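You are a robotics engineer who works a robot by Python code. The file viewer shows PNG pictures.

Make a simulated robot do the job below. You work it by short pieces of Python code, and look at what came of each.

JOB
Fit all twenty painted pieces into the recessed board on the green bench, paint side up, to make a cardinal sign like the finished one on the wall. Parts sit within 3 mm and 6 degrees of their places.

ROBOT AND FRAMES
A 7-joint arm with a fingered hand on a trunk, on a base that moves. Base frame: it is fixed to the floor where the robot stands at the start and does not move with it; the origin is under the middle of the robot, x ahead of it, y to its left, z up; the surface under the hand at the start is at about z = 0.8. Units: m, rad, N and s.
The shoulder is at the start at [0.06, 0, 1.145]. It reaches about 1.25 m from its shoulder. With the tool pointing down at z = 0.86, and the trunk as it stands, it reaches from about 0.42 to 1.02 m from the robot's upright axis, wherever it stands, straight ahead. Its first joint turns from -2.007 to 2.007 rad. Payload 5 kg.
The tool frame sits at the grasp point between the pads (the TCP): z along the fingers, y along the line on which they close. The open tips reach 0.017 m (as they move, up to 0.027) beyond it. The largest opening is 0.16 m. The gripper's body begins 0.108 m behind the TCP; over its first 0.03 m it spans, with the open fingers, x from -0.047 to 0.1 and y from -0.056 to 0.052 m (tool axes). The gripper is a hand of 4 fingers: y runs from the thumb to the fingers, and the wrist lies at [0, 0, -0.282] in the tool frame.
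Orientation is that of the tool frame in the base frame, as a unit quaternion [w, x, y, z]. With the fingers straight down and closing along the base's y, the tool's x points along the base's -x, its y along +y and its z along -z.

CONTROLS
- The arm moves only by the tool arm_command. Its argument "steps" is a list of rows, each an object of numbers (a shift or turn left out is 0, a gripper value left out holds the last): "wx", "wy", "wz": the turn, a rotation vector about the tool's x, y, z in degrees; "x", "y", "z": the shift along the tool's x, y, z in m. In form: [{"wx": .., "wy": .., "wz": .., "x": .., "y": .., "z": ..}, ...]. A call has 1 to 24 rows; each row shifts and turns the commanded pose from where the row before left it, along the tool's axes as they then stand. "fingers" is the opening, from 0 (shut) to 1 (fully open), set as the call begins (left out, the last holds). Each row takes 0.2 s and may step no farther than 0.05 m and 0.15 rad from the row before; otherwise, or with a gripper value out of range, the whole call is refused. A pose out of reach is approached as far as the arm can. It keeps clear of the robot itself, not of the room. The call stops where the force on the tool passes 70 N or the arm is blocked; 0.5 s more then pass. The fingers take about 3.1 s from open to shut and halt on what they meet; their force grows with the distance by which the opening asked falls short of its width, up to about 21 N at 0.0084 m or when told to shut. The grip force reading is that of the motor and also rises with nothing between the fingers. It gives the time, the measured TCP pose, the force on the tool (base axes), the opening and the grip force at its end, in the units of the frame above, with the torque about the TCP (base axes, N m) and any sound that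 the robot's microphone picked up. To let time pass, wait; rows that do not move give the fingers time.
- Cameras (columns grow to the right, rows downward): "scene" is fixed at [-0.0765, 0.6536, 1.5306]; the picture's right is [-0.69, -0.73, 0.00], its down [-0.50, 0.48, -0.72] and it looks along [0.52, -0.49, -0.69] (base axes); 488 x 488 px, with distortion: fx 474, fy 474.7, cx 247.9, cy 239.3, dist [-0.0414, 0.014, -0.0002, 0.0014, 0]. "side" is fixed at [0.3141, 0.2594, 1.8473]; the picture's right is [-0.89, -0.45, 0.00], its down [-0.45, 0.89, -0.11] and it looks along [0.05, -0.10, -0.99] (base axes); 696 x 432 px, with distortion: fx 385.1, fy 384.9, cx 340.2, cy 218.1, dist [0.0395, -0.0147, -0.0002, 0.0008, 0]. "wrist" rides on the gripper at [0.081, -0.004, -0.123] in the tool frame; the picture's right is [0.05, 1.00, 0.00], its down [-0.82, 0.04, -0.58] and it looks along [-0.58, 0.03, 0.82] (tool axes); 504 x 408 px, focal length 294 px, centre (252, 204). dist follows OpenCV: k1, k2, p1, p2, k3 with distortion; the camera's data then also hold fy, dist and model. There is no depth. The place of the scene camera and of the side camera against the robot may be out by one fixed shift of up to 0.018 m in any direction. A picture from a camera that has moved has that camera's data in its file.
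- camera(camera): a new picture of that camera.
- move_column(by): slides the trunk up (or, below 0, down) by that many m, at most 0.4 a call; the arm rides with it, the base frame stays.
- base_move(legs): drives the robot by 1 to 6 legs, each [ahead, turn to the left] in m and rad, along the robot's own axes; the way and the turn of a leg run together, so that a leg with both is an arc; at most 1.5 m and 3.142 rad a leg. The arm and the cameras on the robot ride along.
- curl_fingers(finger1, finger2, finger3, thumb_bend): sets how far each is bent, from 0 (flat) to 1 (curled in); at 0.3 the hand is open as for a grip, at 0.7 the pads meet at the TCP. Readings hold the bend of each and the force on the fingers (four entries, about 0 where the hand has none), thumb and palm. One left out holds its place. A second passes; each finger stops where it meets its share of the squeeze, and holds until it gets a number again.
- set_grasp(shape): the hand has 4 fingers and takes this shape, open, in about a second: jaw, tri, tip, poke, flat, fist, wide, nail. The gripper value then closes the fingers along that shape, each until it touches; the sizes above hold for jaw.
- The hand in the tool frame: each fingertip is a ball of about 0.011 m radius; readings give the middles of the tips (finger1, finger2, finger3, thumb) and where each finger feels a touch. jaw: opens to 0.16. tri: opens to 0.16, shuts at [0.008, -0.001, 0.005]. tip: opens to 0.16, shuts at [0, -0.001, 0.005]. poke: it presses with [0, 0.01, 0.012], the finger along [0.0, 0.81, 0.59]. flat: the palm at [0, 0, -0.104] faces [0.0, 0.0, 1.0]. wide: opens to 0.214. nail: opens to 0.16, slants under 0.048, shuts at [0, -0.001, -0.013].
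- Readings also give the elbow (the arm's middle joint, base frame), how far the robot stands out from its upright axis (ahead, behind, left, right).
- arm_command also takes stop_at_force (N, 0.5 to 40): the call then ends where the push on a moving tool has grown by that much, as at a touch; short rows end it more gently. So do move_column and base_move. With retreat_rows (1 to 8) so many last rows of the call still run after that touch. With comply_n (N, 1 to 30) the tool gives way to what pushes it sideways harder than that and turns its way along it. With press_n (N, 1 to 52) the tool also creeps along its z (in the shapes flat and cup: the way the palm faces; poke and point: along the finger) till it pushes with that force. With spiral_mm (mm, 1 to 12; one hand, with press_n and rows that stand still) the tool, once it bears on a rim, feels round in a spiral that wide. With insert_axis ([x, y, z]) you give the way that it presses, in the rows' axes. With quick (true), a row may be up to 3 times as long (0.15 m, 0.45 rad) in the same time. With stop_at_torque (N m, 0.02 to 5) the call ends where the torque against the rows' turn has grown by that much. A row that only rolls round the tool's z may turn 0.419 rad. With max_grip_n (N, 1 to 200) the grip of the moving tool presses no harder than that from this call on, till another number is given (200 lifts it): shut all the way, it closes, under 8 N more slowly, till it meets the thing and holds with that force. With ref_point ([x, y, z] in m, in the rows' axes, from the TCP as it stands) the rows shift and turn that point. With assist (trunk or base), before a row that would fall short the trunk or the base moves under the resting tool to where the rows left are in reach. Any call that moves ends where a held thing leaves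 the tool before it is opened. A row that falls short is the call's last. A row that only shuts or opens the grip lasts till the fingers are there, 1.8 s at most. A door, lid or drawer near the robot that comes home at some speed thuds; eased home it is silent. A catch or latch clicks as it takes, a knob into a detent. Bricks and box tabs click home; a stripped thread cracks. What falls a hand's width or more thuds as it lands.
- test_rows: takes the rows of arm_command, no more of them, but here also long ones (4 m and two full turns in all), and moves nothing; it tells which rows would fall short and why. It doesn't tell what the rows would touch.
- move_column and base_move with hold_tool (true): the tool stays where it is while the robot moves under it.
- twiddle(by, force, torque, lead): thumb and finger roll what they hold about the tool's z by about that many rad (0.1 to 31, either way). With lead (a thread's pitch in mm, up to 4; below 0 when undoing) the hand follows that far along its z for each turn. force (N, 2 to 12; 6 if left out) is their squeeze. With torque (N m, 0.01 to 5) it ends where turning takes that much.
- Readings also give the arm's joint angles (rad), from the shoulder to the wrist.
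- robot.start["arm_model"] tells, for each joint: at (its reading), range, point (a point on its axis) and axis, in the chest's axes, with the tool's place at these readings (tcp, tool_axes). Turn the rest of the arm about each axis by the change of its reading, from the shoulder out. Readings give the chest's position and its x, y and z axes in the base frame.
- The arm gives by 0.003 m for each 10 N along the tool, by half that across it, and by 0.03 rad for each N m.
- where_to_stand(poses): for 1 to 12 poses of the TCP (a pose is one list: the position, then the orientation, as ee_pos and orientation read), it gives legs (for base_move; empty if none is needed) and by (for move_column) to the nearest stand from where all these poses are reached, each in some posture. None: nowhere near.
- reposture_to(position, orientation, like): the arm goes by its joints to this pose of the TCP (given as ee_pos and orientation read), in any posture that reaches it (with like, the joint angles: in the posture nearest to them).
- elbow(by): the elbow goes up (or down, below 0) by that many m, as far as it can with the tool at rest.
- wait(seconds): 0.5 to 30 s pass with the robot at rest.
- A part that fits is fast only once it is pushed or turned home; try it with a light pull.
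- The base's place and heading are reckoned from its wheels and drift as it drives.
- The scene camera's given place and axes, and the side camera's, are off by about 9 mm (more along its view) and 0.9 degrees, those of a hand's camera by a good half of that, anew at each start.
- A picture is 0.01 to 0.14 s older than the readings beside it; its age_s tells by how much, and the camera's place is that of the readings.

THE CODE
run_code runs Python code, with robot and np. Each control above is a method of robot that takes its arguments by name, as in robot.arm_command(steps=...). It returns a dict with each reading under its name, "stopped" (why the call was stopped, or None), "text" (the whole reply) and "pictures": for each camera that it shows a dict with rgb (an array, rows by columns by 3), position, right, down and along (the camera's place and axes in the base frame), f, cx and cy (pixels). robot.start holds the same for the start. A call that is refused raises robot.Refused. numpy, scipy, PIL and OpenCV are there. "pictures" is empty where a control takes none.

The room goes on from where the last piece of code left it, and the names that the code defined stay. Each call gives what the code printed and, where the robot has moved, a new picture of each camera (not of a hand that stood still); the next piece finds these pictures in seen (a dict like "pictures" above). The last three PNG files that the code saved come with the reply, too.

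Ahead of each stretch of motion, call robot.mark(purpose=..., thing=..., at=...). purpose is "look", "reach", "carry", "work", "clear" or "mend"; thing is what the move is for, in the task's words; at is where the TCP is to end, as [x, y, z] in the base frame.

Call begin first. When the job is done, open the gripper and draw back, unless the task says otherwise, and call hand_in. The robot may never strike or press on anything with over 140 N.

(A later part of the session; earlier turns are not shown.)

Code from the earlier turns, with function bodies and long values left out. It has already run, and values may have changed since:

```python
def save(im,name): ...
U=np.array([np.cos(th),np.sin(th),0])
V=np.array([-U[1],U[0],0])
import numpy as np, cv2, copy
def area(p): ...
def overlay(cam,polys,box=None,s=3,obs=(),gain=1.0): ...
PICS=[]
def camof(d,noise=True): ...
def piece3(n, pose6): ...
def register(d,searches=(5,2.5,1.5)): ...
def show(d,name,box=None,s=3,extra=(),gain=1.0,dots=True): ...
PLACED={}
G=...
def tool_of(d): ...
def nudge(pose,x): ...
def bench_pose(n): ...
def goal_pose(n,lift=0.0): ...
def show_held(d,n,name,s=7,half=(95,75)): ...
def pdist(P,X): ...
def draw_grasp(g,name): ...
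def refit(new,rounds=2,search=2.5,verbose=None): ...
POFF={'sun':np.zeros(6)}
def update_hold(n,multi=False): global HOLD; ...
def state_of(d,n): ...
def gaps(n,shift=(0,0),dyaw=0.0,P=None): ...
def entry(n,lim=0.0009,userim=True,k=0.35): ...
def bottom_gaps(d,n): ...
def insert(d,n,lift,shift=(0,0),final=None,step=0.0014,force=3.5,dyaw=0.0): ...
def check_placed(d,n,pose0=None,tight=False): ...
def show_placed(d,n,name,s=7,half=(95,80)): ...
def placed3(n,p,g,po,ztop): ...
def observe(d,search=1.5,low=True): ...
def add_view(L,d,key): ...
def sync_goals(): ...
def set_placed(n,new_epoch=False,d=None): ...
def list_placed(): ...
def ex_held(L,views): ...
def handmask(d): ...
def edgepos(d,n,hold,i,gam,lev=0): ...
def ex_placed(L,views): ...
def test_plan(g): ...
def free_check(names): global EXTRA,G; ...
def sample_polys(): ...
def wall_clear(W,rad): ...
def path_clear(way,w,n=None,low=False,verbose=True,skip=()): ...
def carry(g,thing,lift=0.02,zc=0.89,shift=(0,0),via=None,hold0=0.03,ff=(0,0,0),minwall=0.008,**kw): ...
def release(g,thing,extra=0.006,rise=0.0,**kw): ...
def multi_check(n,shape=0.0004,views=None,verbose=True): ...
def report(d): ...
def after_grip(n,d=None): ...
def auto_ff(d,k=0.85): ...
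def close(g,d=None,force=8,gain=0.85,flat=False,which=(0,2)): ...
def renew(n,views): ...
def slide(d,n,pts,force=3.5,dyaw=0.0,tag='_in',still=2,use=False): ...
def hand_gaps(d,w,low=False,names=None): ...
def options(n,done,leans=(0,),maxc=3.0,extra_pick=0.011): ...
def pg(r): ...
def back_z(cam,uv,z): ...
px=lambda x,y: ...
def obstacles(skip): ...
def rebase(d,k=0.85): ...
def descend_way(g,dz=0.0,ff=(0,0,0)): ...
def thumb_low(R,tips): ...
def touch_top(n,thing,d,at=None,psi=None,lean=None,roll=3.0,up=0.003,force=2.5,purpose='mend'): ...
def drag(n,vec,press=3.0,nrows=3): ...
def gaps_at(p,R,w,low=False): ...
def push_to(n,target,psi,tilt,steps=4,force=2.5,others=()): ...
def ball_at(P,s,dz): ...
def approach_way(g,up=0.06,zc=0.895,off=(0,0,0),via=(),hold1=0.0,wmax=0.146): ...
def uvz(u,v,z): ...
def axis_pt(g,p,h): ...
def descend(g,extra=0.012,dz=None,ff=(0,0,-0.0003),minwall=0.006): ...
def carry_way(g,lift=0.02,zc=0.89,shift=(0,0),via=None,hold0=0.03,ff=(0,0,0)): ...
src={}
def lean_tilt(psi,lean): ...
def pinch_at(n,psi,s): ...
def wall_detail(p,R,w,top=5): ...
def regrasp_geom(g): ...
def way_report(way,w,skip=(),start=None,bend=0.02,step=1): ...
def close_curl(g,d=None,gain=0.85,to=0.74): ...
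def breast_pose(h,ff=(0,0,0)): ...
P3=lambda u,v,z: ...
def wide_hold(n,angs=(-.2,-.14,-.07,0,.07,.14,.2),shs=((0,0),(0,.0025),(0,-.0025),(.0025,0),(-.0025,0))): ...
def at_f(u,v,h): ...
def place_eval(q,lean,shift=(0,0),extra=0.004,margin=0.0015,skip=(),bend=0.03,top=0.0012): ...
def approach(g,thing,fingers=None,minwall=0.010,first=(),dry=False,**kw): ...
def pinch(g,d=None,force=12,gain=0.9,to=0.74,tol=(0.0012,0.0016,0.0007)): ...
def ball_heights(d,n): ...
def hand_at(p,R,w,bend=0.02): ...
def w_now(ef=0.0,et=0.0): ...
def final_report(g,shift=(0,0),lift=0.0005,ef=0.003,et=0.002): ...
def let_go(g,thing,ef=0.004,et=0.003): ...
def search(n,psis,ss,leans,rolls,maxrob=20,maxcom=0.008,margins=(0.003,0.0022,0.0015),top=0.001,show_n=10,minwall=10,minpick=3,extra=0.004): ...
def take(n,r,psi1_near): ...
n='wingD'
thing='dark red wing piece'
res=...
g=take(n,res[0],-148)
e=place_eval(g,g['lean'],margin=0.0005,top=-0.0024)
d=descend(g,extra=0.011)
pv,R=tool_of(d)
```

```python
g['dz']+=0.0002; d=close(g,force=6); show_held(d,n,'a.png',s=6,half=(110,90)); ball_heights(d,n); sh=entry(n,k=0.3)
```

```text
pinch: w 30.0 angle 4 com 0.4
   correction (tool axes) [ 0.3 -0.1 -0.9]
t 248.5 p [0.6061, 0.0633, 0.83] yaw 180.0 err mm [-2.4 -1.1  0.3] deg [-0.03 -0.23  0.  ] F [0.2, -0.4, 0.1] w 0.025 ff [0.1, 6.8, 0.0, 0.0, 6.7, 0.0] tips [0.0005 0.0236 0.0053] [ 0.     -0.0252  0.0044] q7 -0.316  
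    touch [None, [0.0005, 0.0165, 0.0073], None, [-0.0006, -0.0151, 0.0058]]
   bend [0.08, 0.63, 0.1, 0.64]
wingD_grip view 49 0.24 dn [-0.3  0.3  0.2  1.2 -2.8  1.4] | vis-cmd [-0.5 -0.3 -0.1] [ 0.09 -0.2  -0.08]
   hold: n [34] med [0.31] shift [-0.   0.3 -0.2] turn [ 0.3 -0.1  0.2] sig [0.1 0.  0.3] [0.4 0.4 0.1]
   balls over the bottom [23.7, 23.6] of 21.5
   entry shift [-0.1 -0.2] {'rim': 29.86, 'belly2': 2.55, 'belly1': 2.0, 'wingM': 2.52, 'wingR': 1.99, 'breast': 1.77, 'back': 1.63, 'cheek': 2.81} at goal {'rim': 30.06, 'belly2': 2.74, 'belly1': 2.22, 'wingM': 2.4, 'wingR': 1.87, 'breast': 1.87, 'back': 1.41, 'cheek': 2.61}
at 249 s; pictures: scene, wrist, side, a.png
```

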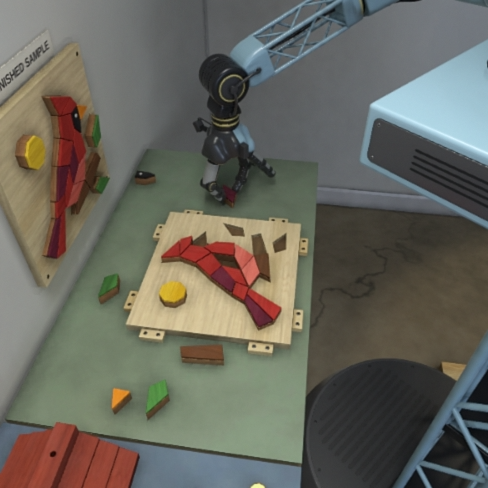

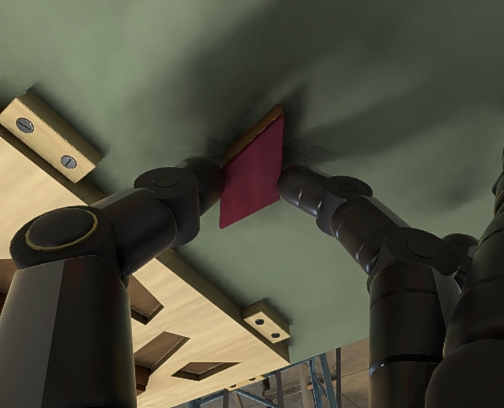

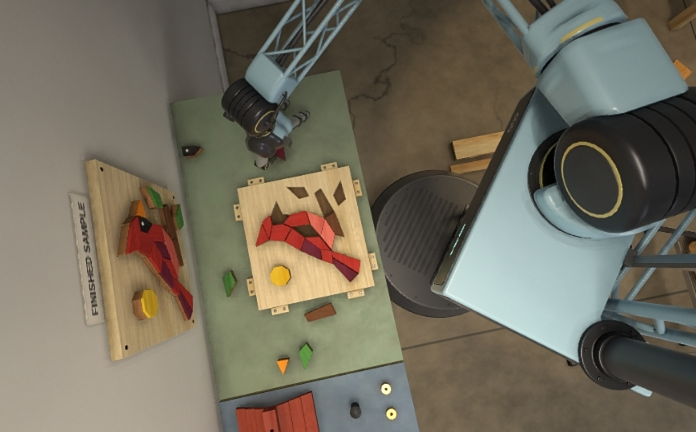

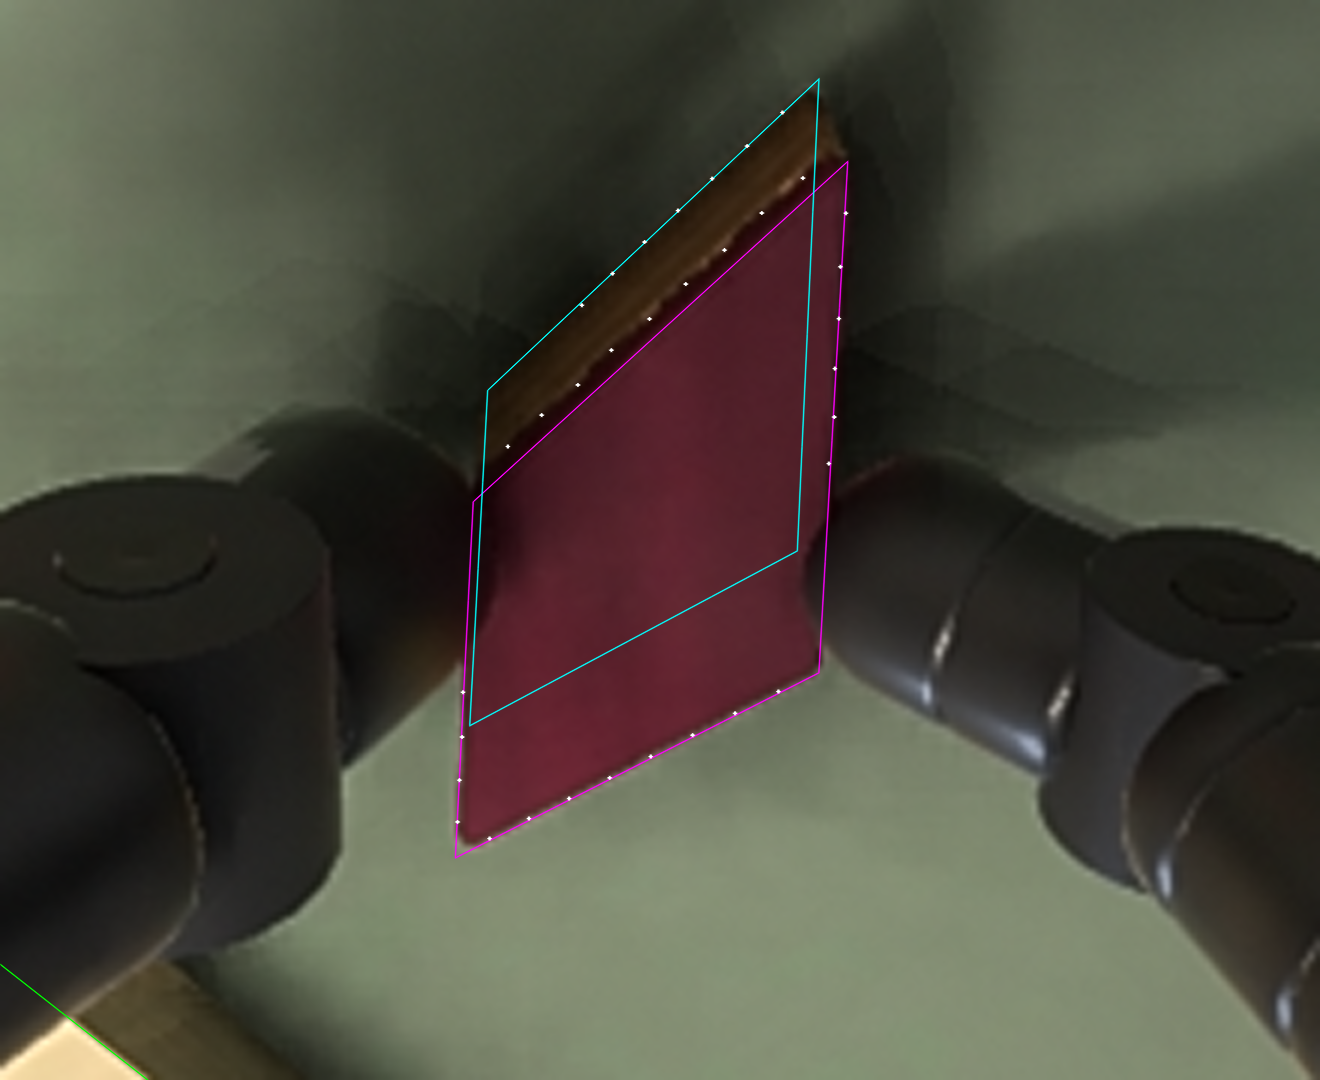

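```python
sh=np.array([0.0,0.0]); d=carry(g,thing,lift=0.027,zc=0.878,shift=sh); L=refit([d],rounds=1); update_hold(n); state_of(d,n); bottom_gaps(d,n); ball_heights(d,n); show_held(d,n,'a.png',s=6,half=(110,90))
```

```text
path of 13 rows, opening 30: fingers-wall 202 (row 2), body-wall 167 (row 3), things 16.8 (breast, row 13)
t 251.5 p [0.4358, 0.225, 0.8675] yaw -147.4 err mm [ 0.4 -0.3  0.7] deg [0.04 0.08 0.15] F [0.3, 0.2, 0.2] w 0.025 ff [0.0, 6.6, 0.1, 0.1, 6.5, 0.0] tips [0.0005 0.0236 0.0053] [ 0.     -0.0252  0.0044] q7 -0.297  
    touch [None, [-0.0007, 0.0158, 0.0069], None, [0.0, -0.0153, 0.0057]]
   bend [0.27, 0.63, 0.19, 0.64]
wingD_hover view 148 0.52 dn [-1.4 -0.6  0.1  0.2  2.7 -1.3] | vis-cmd [-0.1  0.9 -0.4] [-0.02  0.12  0.12]
   last picture alone: n [22] med [0.17] shift [ 0.2  -0.06 -0.06] turn [ 0.   0.  -0.1]
   hold: n [34, 20] med [0.35, 0.6] shift [ 0.2  0.3 -0.4] turn [ 0.2 -0.   0.1] sig [0.1 0.  0.2] [0.3 0.3 0.1]
   OFF mm [0.1  0.96] yaw 0.18 tilt [-0.1  0. ] height 26.9 | view sig [0.1  0.1  0.05]
he [ 0.0005  0.0035  0.0036  0.0028  0.0041 -0.0014] [0.0001 0.0001 0.0002 0.0003 0.0004 0.0004]
zt [0.8009] zb [0.8173] dep [0.0059] tp [0.0045] bias [0.1507]
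wingD_hover [-1.2 -0.7  0.1 -0.2  2.2 -1. ] 153 0.49
gaps [0.0007] [0.0001] worst shape [(1.0, 'tailM'), (1.1, 'bird'), (1.1, 'cheek'), (1.2, 'wingR')]
   hold: n [34, 21] med [0.36, 0.56] shift [ 0.2  0.3 -0.4] turn [ 0.2 -0.   0.1] sig [0.1 0.  0.2] [0.3 0.3 0.1]
   OFF mm [0.17 0.98] yaw 0.17 tilt [-0.1  0. ] height 26.9 | view sig [0.1  0.1  0.05]
   gaps of the bottom {'rim': 31.01, 'belly2': 3.42, 'belly1': 3.22, 'wingM': 1.56, 'wingR': 1.04, 'breast': 2.54, 'back': 0.33, 'cheek': 2.09}
   balls over the bottom [23.4, 23.4] of 21.5
at 252 s; pictures: scene, wrist, side, a.png
```

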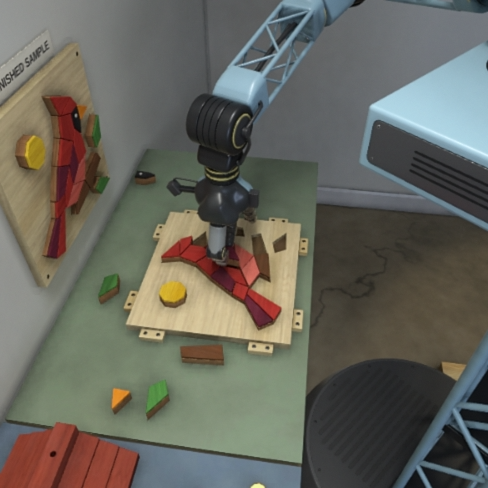

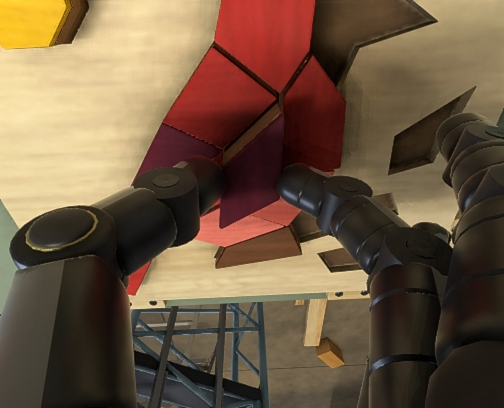

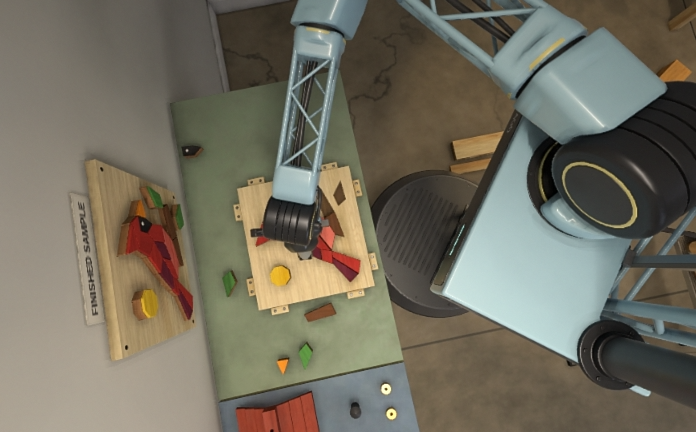

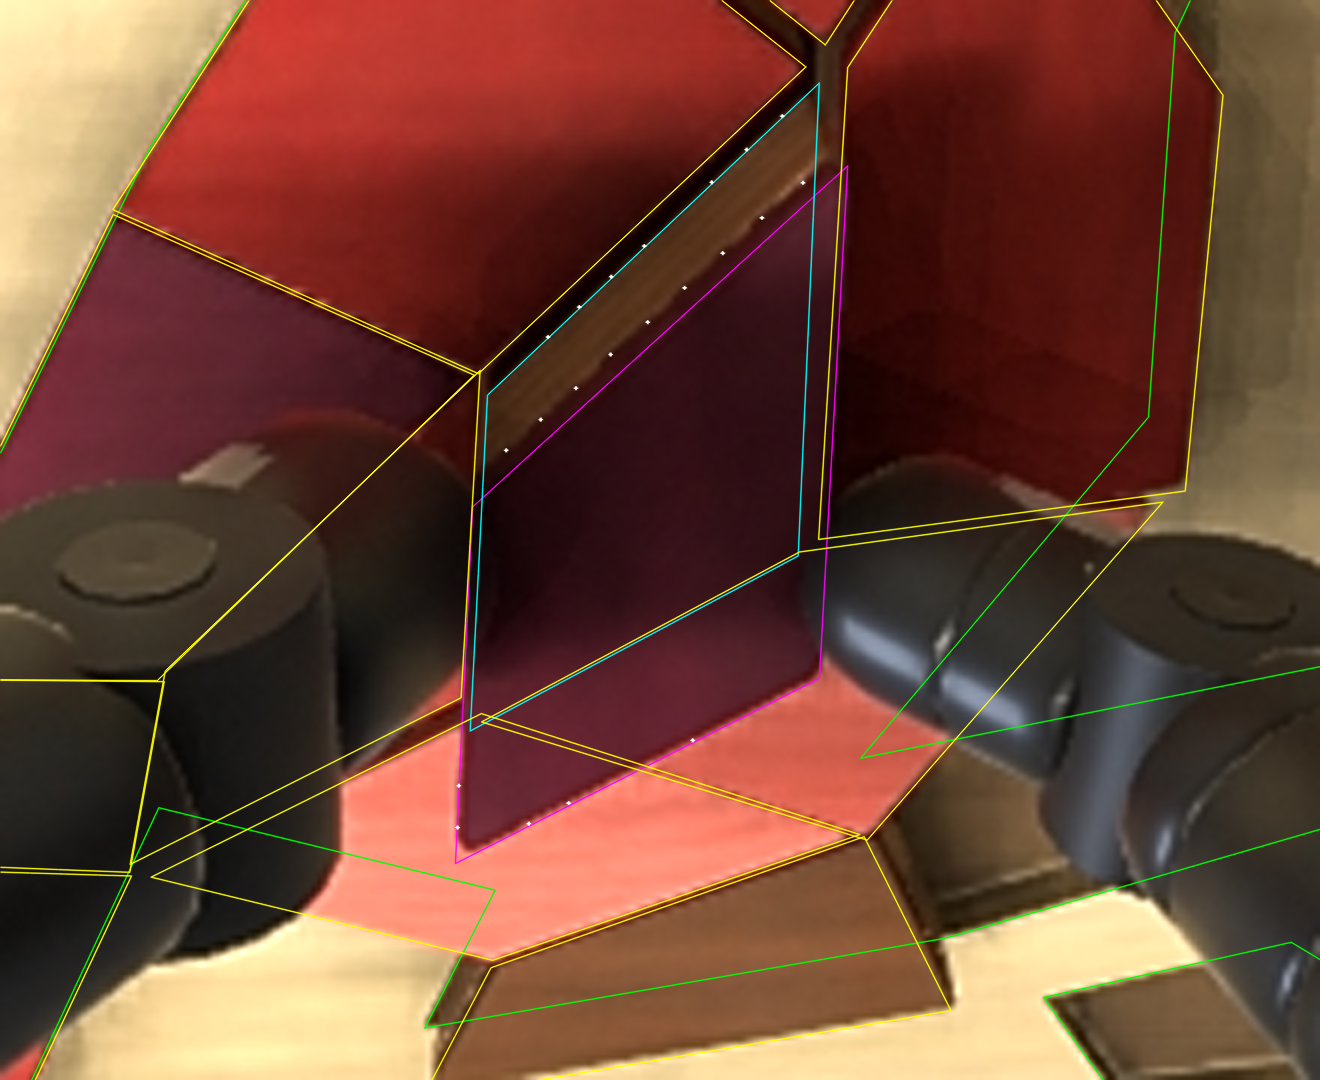

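```python
d=slide(d,n,[(0,-0.2,24.5),(0,-0.2,20),(0,-0.2,16),(0,-0.2,14.0)],force=2.5,still=1,tag='_near',use=False); show_held(d,n,'a.png',s=6,half=(110,90))
p,R=tool_of(d); print('tips over neighbours',round(float(((p+R@np.array([0,0.0236,0.006]))[2]-0.0118-PLACED['breast'][2])*1000),1),round(float(((p+R@np.array([0,-0.0252,0.0042]))[2]-0.0147-PLACED['wingM'][2])*1000),1))
```

```text
t 252.7 p [0.4361, 0.2256, 0.8529] yaw -147.4 err mm [ 0.8  1.4 -1.1] deg [-0.29 -0.02  0.32] F [0.8, -0.1, 0.1] w 0.025 ff [0.1, 6.6, 0.1, 0.1, 6.5, 0.0] tips [0.0005 0.0236 0.0053] [ 0.     -0.0252  0.0044] q7 -0.297  
    touch [None, [0.0001, 0.0165, 0.0066], None, [0.0001, -0.0148, 0.0063]]
   mean force None
wingD_near view 150 0.43 dn [ 0.  -0.4  0.2 -0.4  1.2  1. ] | vis-cmd [ 0.7  0.5 -0.3] [-0.38 -0.09  0.32]
   last picture alone: n [16] med [0.22] shift [ 0.06  0.   -0.02] turn [-0.  -0.   0.1]
   OFF mm [ 0.76 -0.72] yaw 0.23 tilt [-0.4 -0.2] height 14.1 | view sig [0.09 0.09 0.05]
   gaps of the bottom {'rim': 29.27, 'belly2': 3.11, 'belly1': 1.86, 'wingM': 3.32, 'wingR': 2.8, 'breast': 0.82, 'back': 1.86, 'cheek': 2.55}
   tips over the board (finger, thumb) [20.0, 17.6]
tips over neighbours 3.2 1.6
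at 253 s; pictures: scene, wrist, side, a.png
```

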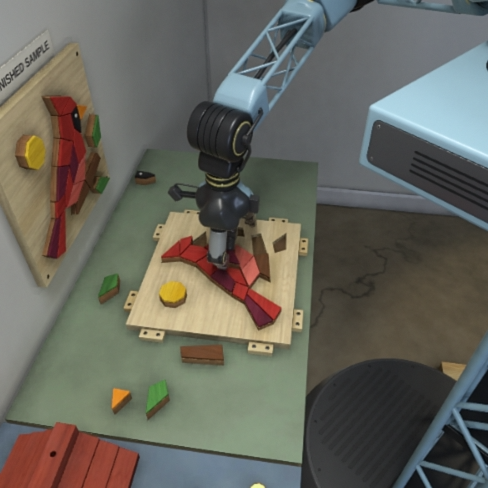

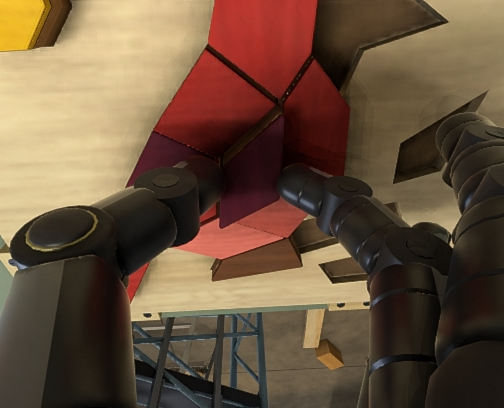

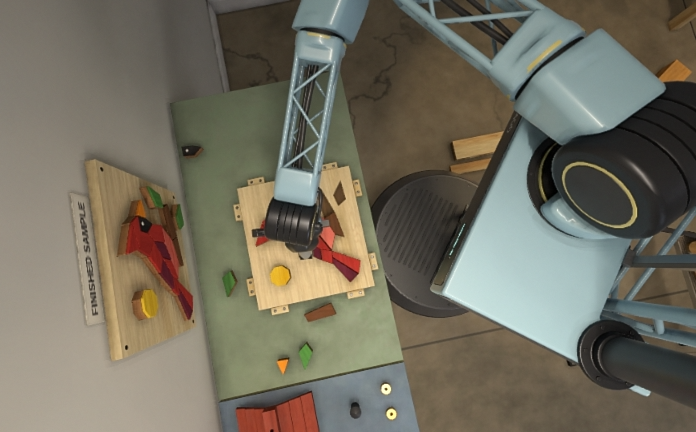

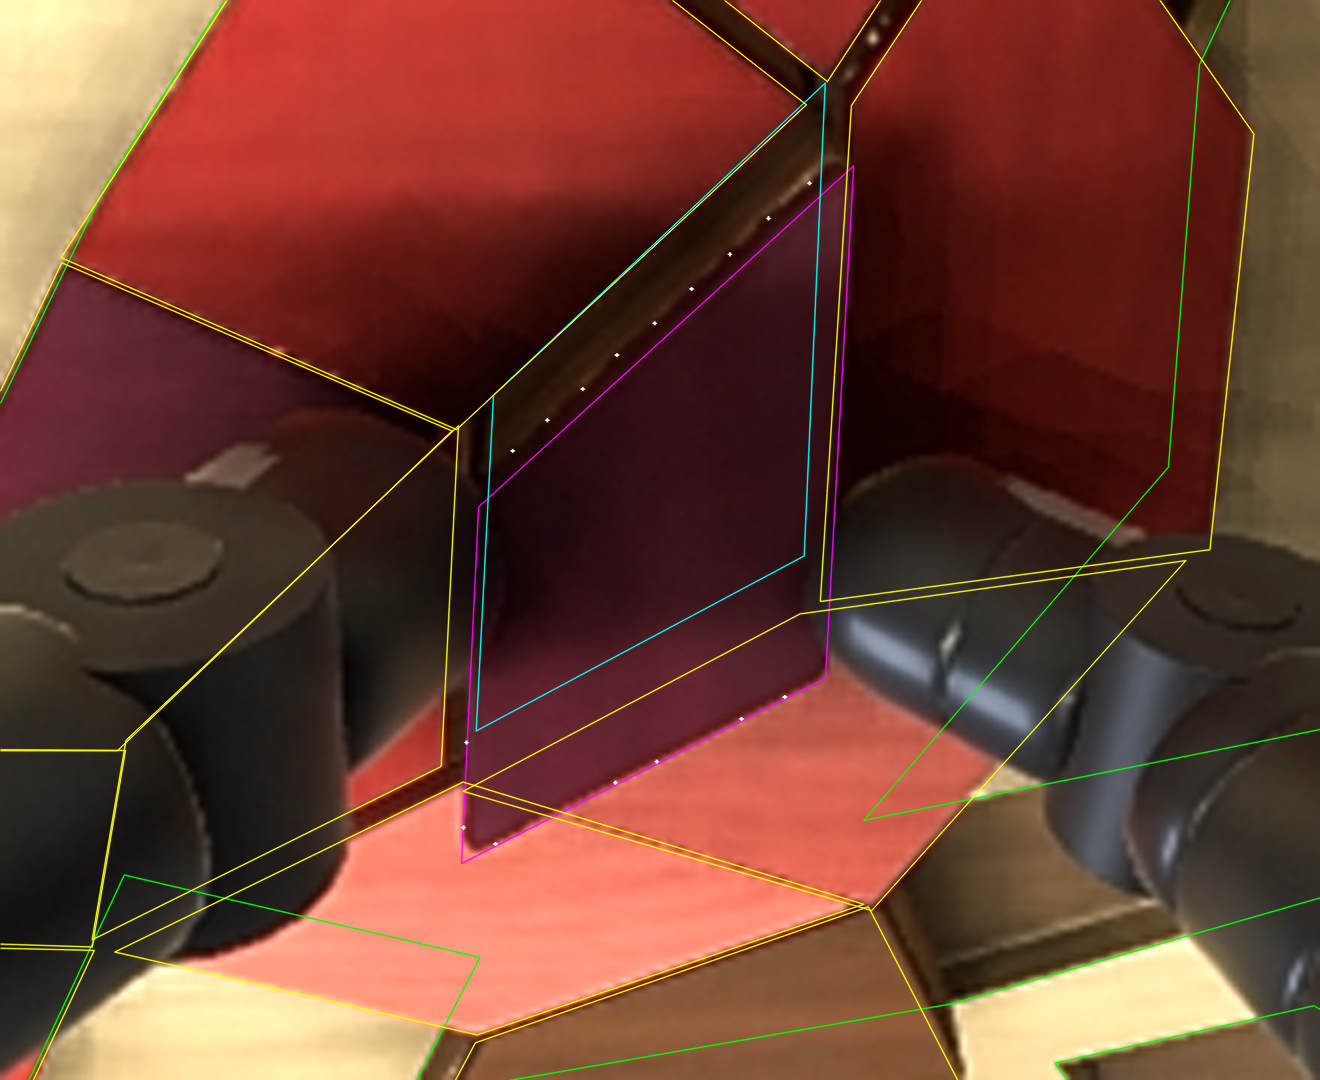

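```python
d=slide(d,n,[(0.05,-0.05,13.5)],force=2.5,still=1,tag='_trim')
p,R=tool_of(d); print('tips over neighbours',round(float(((p+R@np.array([0,0.0236,0.006]))[2]-0.0118-PLACED['breast'][2])*1000),1),round(float(((p+R@np.array([0,-0.0252,0.0042]))[2]-0.0147-PLACED['wingM'][2])*1000),1))
```

```text
t 253.3 p [0.4348, 0.2248, 0.8546] yaw -148.0 err mm [ 0.2 -0.   1.2] deg [-0.28 -0.02 -0.04] F [0.2, 0.5, 0.0] w 0.025 ff [0.0, 6.6, 0.1, 0.0, 6.4, 0.0] tips [0.0005 0.0236 0.0053] [ 0.     -0.0252  0.0044] q7 -0.286  
    touch [None, [-0.0003, 0.0159, 0.0073], None, [0.0003, -0.0148, 0.0059]]
   mean force None
wingD_trim view 147 0.37 dn [-0.3 -0.8 -0.1 -0.4  3.   0.5] | vis-cmd [0.7 0.5 0.2] [-0.37 -0.1   0.03]
   last picture alone: n [15] med [0.19] shift [ 0.1   0.05 -0.02] turn [-0.  -0.1  0.1]
   OFF mm [ 0.1  -0.05] yaw -0.29 tilt [-0.4 -0.2] height 14.0 | view sig [0.09 0.09 0.05]
   gaps of the bottom {'rim': 29.98, 'belly2': 2.89, 'belly1': 2.2, 'wingM': 2.48, 'wingR': 1.96, 'breast': 1.81, 'back': 1.59, 'cheek': 2.69}
   tips over the board (finger, thumb) [19.9, 17.6]
tips over neighbours 3.2 1.6
at 253 s; pictures: scene, wrist, side
```

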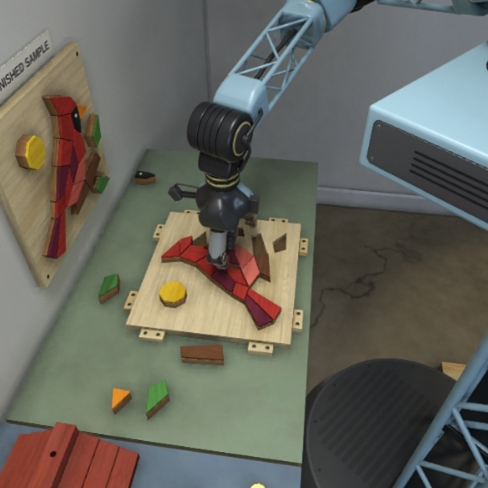

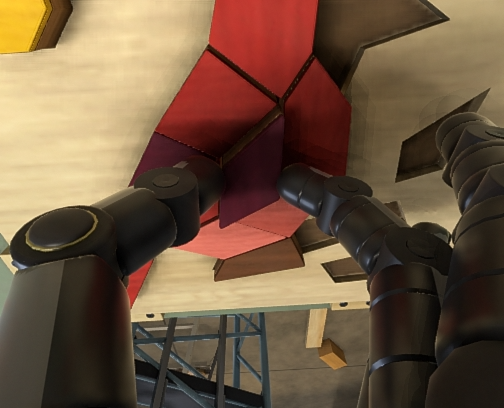

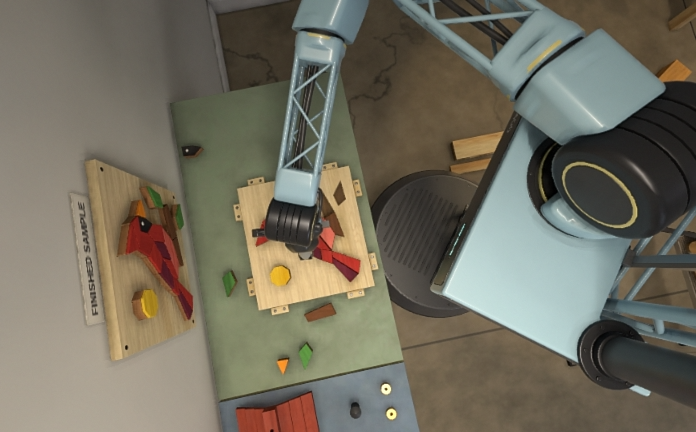

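```python
d=release(g,thing,extra=0.006); show_placed(d,n,'a.png',s=6,half=(110,90))
```

```text
open to 0.0362
t 254.8 p [0.4348, 0.2247, 0.8547] yaw -148.0 err mm [ 0.2 -0.1  1.3] deg [-0.28 -0.02 -0.04] F [-0.2, -0.1, -1.0] w 0.0336 ff [0.0, 0.0, 0.1, 0.1, 0.0, 0.1] tips [0.0002 0.0294 0.0071] [-0.0001 -0.0306  0.005 ] q7 -0.288  
   bend [0.04, 0.61, 0.1, 0.61]
wingD_free view 191 0.46 dn [-0.3 -0.8 -0.  -0.3  3.4  0.4] | vis-cmd [0.7 0.3 0.3] [-0.39 -0.12  0.06]
   free fit: n 21 med 0.26 off [-1.95  0.43] yaw 0.38 tilt [-1.5 -0.5] height 3.1 sig [0.3 0.2 0.4] [1.6 0.9 0.2]
   flat fit: n 21 med 0.99 off [-4.09 -0.41] yaw -0.41 sig [0.09 0.05]
   gaps {'rim': 29.92, 'belly2': 0.48, 'belly1': 0.24, 'wingM': 2.77, 'wingR': 0.19, 'breast': 3.91, 'back': 2.72}
at 255 s; pictures: scene, wrist, side, a.png
```

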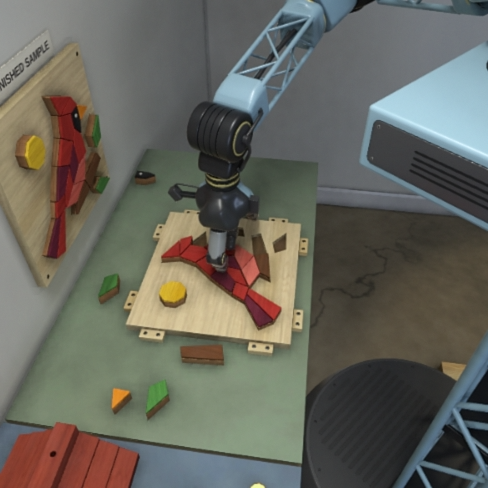

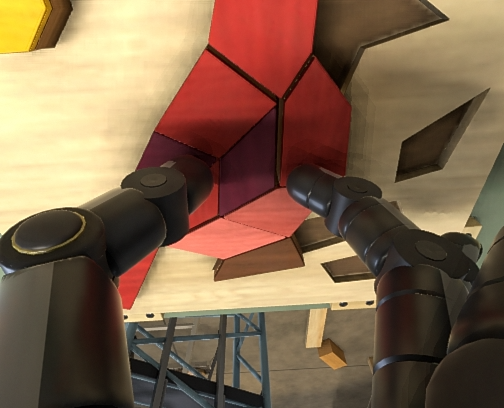

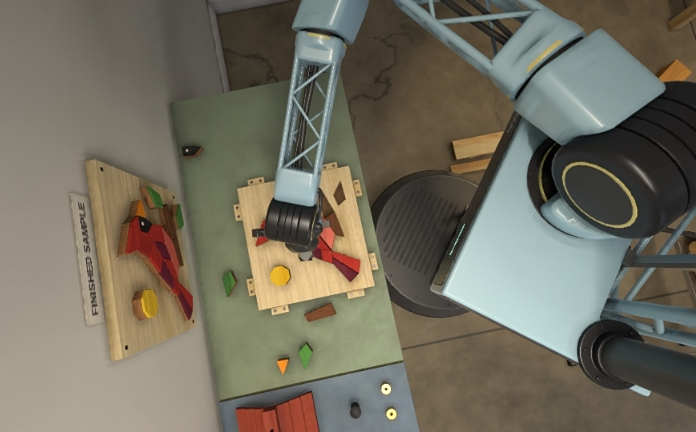

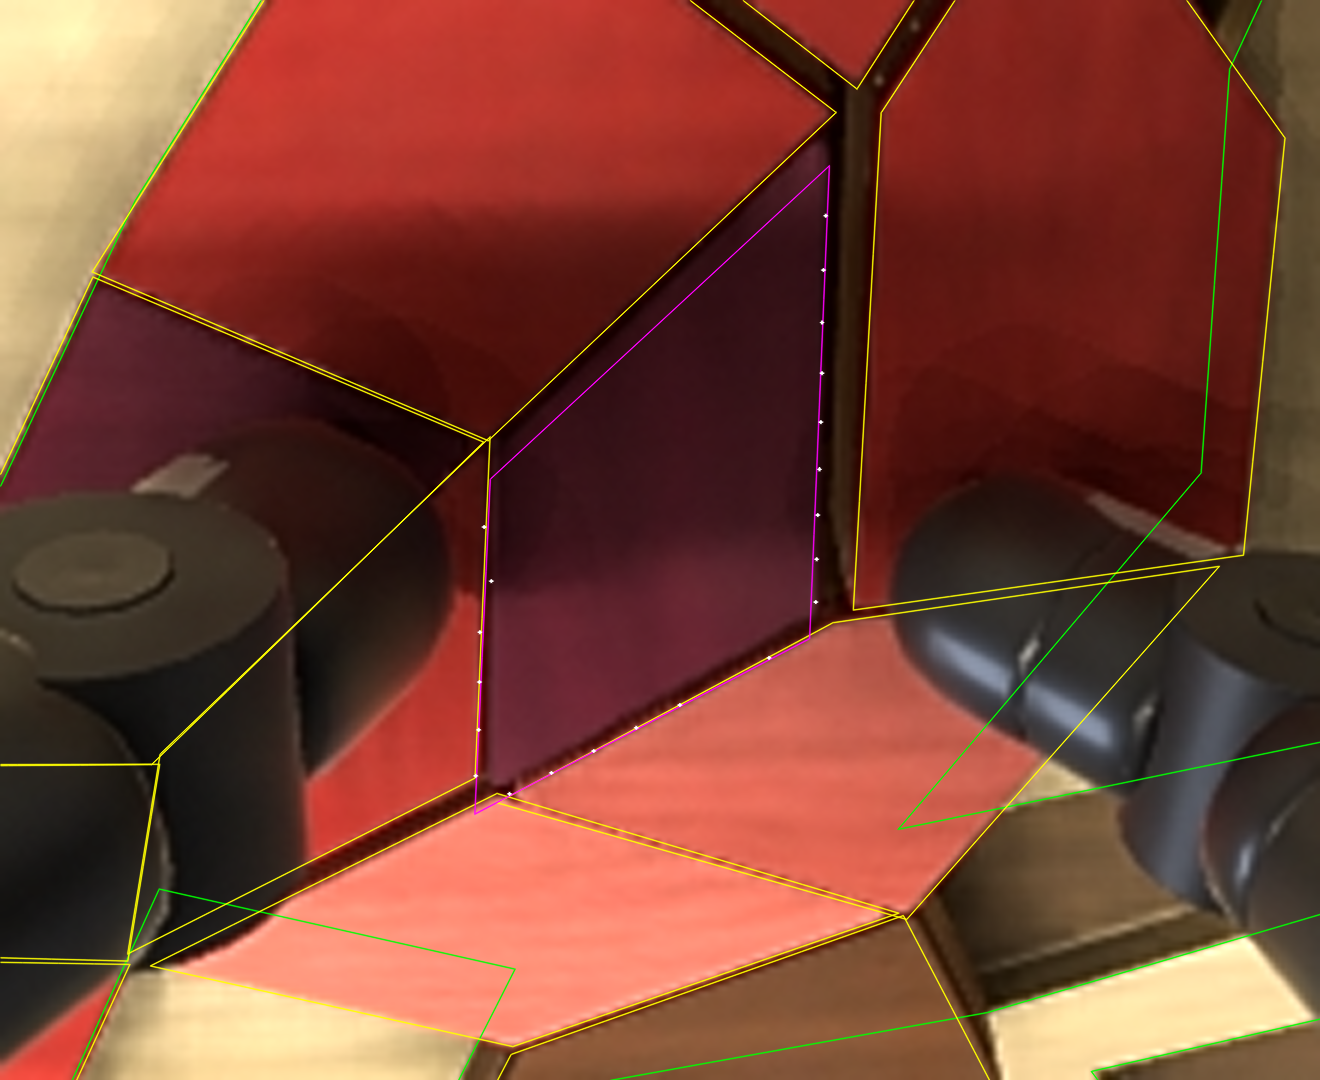

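```python
cam=camof(d); c=cam.proj(goal_pose(n)[:3]); box=(c[0]-55,c[1]-70,c[0]+55,c[1]+70)
save(overlay(cam,[],box,9,[],gain=2.2),'a.png')
ps1=nudge(goal_pose(n),np.array([-0.0012,0.0012,0,0,0,0]))
save(overlay(cam,[(piece3(n,goal_pose(n)),(0,255,0)),(piece3(n,ps1),(0,255,255))],box,9,[],gain=2.2),'b.png'); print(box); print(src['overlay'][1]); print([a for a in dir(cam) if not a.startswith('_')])
```

```text
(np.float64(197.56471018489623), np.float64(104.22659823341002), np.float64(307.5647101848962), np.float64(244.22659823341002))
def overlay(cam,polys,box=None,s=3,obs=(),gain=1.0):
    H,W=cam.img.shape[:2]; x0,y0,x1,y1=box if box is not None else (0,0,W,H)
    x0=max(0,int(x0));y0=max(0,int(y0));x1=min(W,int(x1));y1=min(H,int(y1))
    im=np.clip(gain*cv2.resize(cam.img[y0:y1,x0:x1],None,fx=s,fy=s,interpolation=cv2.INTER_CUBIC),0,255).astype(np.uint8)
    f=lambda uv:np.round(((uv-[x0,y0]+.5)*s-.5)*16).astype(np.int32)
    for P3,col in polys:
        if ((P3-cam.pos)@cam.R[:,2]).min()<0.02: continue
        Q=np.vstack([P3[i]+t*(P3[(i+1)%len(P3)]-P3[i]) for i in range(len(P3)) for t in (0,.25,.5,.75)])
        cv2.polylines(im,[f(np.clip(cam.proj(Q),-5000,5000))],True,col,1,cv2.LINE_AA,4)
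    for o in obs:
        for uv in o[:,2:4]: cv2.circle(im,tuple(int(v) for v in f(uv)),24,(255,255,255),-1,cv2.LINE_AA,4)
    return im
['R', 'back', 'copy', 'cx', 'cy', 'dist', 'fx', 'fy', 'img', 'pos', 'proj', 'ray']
at 255 s; pictures: a.png, b.png
```

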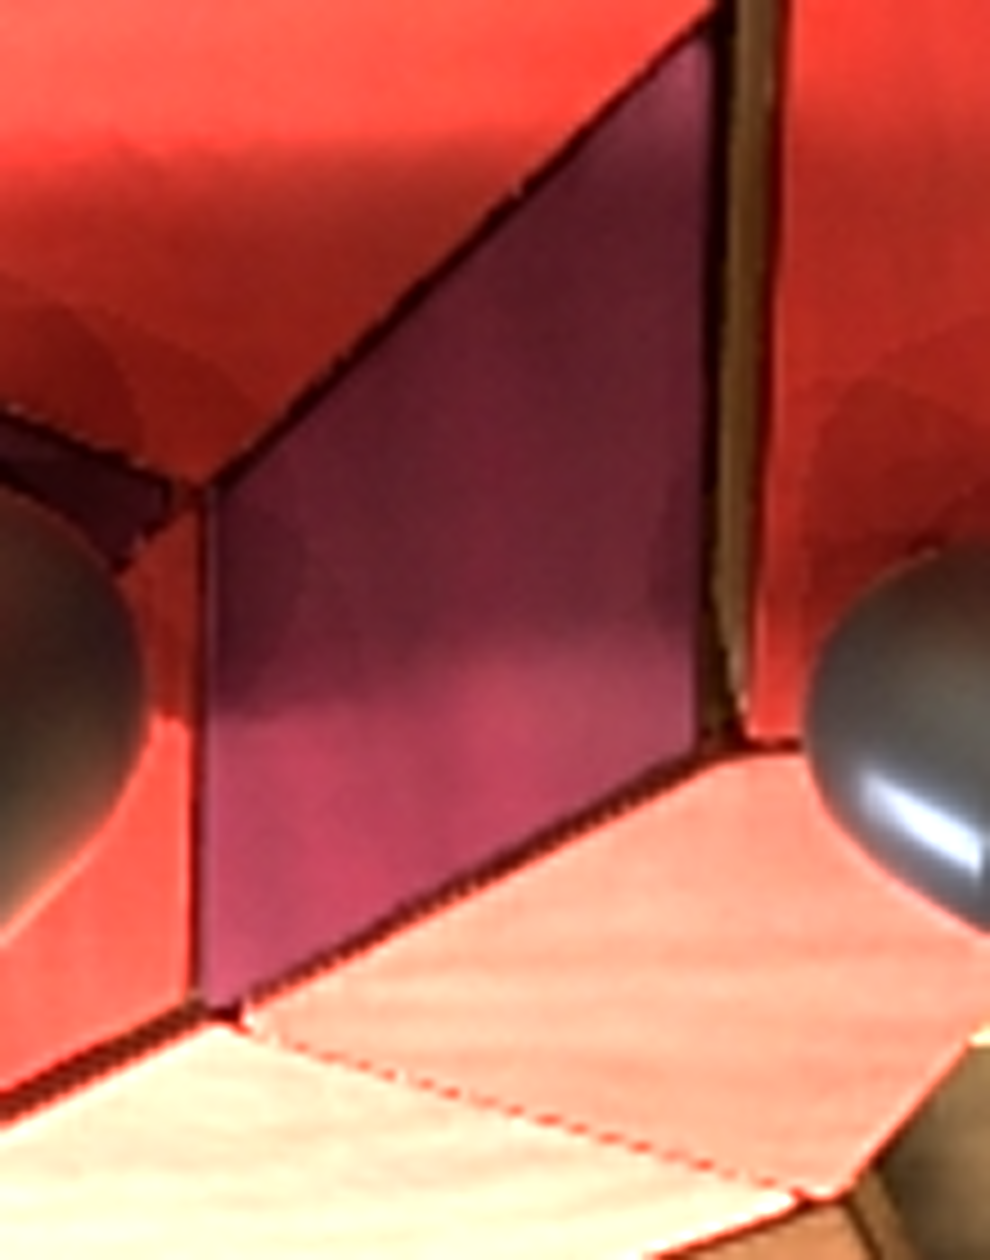

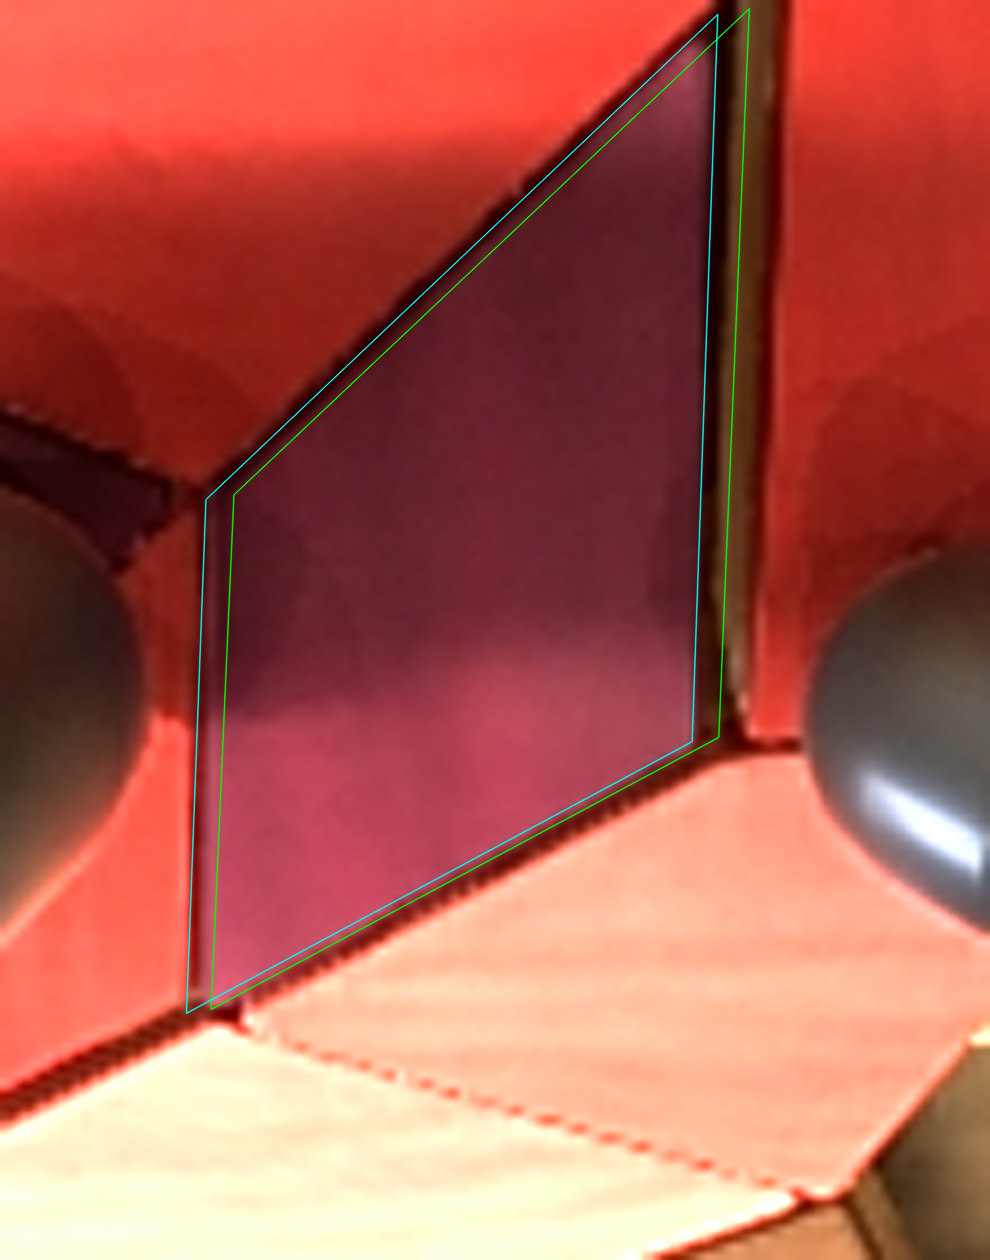

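```python
code=r'''
from scipy.optimize import least_squares
def fit_marks(d,n,marks,box,s,x0=(0,0,0)):
    cam=camof(d); uv=(np.array(marks,float)+.5)/s-.5+[max(0,int(box[0])),max(0,int(box[1]))]
    def f(x):
        Q=cam.proj(piece3(n,nudge(goal_pose(n),np.r_[x[0]/1000,x[1]/1000,0,0,0,np.radians(x[2])]))); Q=Q if area(Q)>0 else Q[::-1]
        return pdist(Q,uv)[0]
    r=least_squares(f,np.array(x0,float)); print(n,'by marks: off',np.round(r.x,2),'res px',np.round(r.fun,1)); return np.r_[r.x[0]/1000,r.x[1]/1000,0,0,0,np.radians(r.x[2])]
'''
open('/workdir/runs/start0/lib41.py','w').write(code); exec(code)
POFF[n]=fit_marks(d,n,[(208,510),(203,750),(199,980),(714,100),(706,420),(698,720),(240,478),(450,275),(680,55),(260,992),(470,875),(680,760)],box,9,(-1.2,1.0,0))
PLACED[n]=nudge(goal_pose(n),POFF[n]); set_placed(n,d=d); print({m:round(float(v*1000),2) for m,v in gaps(n,P=piece3(n,PLACED[n])[:,:2]).items()})
register(d,(2,1.5)); report(d)
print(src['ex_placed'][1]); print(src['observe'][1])
keep,al=options('mask',[],leans=(-22,-18,-14,-10,-6),maxc=6.0)
for r in al[:12]: pg(r)
```

```text
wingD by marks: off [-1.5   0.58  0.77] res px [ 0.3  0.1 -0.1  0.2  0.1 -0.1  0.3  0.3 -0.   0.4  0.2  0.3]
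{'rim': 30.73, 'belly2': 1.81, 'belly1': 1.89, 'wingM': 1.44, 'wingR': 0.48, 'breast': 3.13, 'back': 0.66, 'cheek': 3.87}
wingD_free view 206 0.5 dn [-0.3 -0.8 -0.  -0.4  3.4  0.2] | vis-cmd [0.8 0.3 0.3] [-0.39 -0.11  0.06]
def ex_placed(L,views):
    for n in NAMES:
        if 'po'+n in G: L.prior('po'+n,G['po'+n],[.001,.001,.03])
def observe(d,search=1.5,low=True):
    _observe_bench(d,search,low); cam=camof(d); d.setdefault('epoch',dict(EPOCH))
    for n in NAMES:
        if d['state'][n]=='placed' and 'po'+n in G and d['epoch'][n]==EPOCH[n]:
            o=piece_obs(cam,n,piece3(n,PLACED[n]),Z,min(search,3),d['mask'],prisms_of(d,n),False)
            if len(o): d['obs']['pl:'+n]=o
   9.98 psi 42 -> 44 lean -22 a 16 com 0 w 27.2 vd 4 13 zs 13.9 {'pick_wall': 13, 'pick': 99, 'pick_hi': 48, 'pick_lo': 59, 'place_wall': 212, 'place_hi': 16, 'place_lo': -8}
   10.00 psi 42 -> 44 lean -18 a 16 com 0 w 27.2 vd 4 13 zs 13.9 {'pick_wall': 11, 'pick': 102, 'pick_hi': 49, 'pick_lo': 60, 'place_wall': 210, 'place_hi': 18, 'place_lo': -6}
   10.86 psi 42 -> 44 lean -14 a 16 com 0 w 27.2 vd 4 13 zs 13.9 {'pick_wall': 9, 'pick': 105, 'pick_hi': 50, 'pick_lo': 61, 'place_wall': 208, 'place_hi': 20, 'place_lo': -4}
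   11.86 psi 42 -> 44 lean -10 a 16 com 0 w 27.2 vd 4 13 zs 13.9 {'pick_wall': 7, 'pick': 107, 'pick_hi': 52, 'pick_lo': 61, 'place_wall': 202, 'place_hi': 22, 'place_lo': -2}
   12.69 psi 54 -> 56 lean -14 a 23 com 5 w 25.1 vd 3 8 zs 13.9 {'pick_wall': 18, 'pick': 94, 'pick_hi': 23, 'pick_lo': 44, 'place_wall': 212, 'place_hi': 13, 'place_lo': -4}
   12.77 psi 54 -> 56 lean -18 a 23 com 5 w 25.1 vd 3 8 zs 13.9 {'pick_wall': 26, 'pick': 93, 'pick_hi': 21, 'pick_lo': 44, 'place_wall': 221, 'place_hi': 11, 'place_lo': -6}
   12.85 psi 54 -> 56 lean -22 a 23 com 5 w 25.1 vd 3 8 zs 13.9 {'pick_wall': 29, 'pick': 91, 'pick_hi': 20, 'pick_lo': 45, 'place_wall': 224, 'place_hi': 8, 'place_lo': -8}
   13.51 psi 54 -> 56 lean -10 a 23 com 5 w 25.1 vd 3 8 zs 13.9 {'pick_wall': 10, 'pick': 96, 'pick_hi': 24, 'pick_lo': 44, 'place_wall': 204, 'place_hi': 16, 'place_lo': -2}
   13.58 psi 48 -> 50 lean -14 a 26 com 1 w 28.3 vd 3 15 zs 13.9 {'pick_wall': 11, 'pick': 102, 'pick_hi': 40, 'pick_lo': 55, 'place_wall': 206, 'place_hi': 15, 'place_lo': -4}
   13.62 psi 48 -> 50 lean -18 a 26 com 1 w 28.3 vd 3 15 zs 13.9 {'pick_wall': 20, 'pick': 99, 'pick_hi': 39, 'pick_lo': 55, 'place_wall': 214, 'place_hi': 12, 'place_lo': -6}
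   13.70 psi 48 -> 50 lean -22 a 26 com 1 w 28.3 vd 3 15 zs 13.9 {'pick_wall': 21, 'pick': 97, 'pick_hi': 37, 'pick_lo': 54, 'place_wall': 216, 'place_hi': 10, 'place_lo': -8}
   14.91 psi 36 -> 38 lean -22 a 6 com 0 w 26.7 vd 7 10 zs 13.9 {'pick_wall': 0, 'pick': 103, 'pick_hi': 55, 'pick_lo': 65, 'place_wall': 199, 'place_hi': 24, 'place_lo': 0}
at 255 s; pictures: none, as the robot has not moved
```

```python
vb=[v for v in PICS if v['tag']=='back_pre'][-1]; cam=camof(vb)
for uv in ((55,5),(61,50),(66,85),(74,135),(84,190)):
    X=cam.back(np.array([uv],float),G['zt'][0])[0]; print(uv,np.round([X@U[:len(X)],X@V[:len(X)]],4))
polys=[(np.array([uvz(0.30,vv,0.8009),uvz(0.60,vv,0.8009),uvz(0.60,vv+1e-5,0.8009)]),col) for vv,col in ((0.777,(255,0,0)),(0.782,(0,255,0)))]
save(overlay(cam,polys,(0,0,200,220),5,[],gain=1.3),'a.png')
vc=[v for v in PICS if v['tag']=='crest_low'][-1]; cam=camof(vc)
polys=[(np.array([uvz(0.2,vv,0.8009),uvz(0.45,vv,0.8009),uvz(0.45,vv+1e-5,0.8009)]),col) for vv,col in ((0.777,(255,0,0)),(0.782,(0,255,0)))]+[(piece3('mask',bench_pose('mask')),(0,255,255))]
save(overlay(cam,polys,None,3,[],gain=1.3),'b.png')
```

```text
(55, 5) [0.5126 0.7753]
(61, 50) [0.4893 0.7763]
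(66, 85) [0.468 0.777]
(74, 135) [0.4315 0.7776]
(84, 190) [0.3794 0.7775]
at 255 s; pictures: a.png, b.png
```

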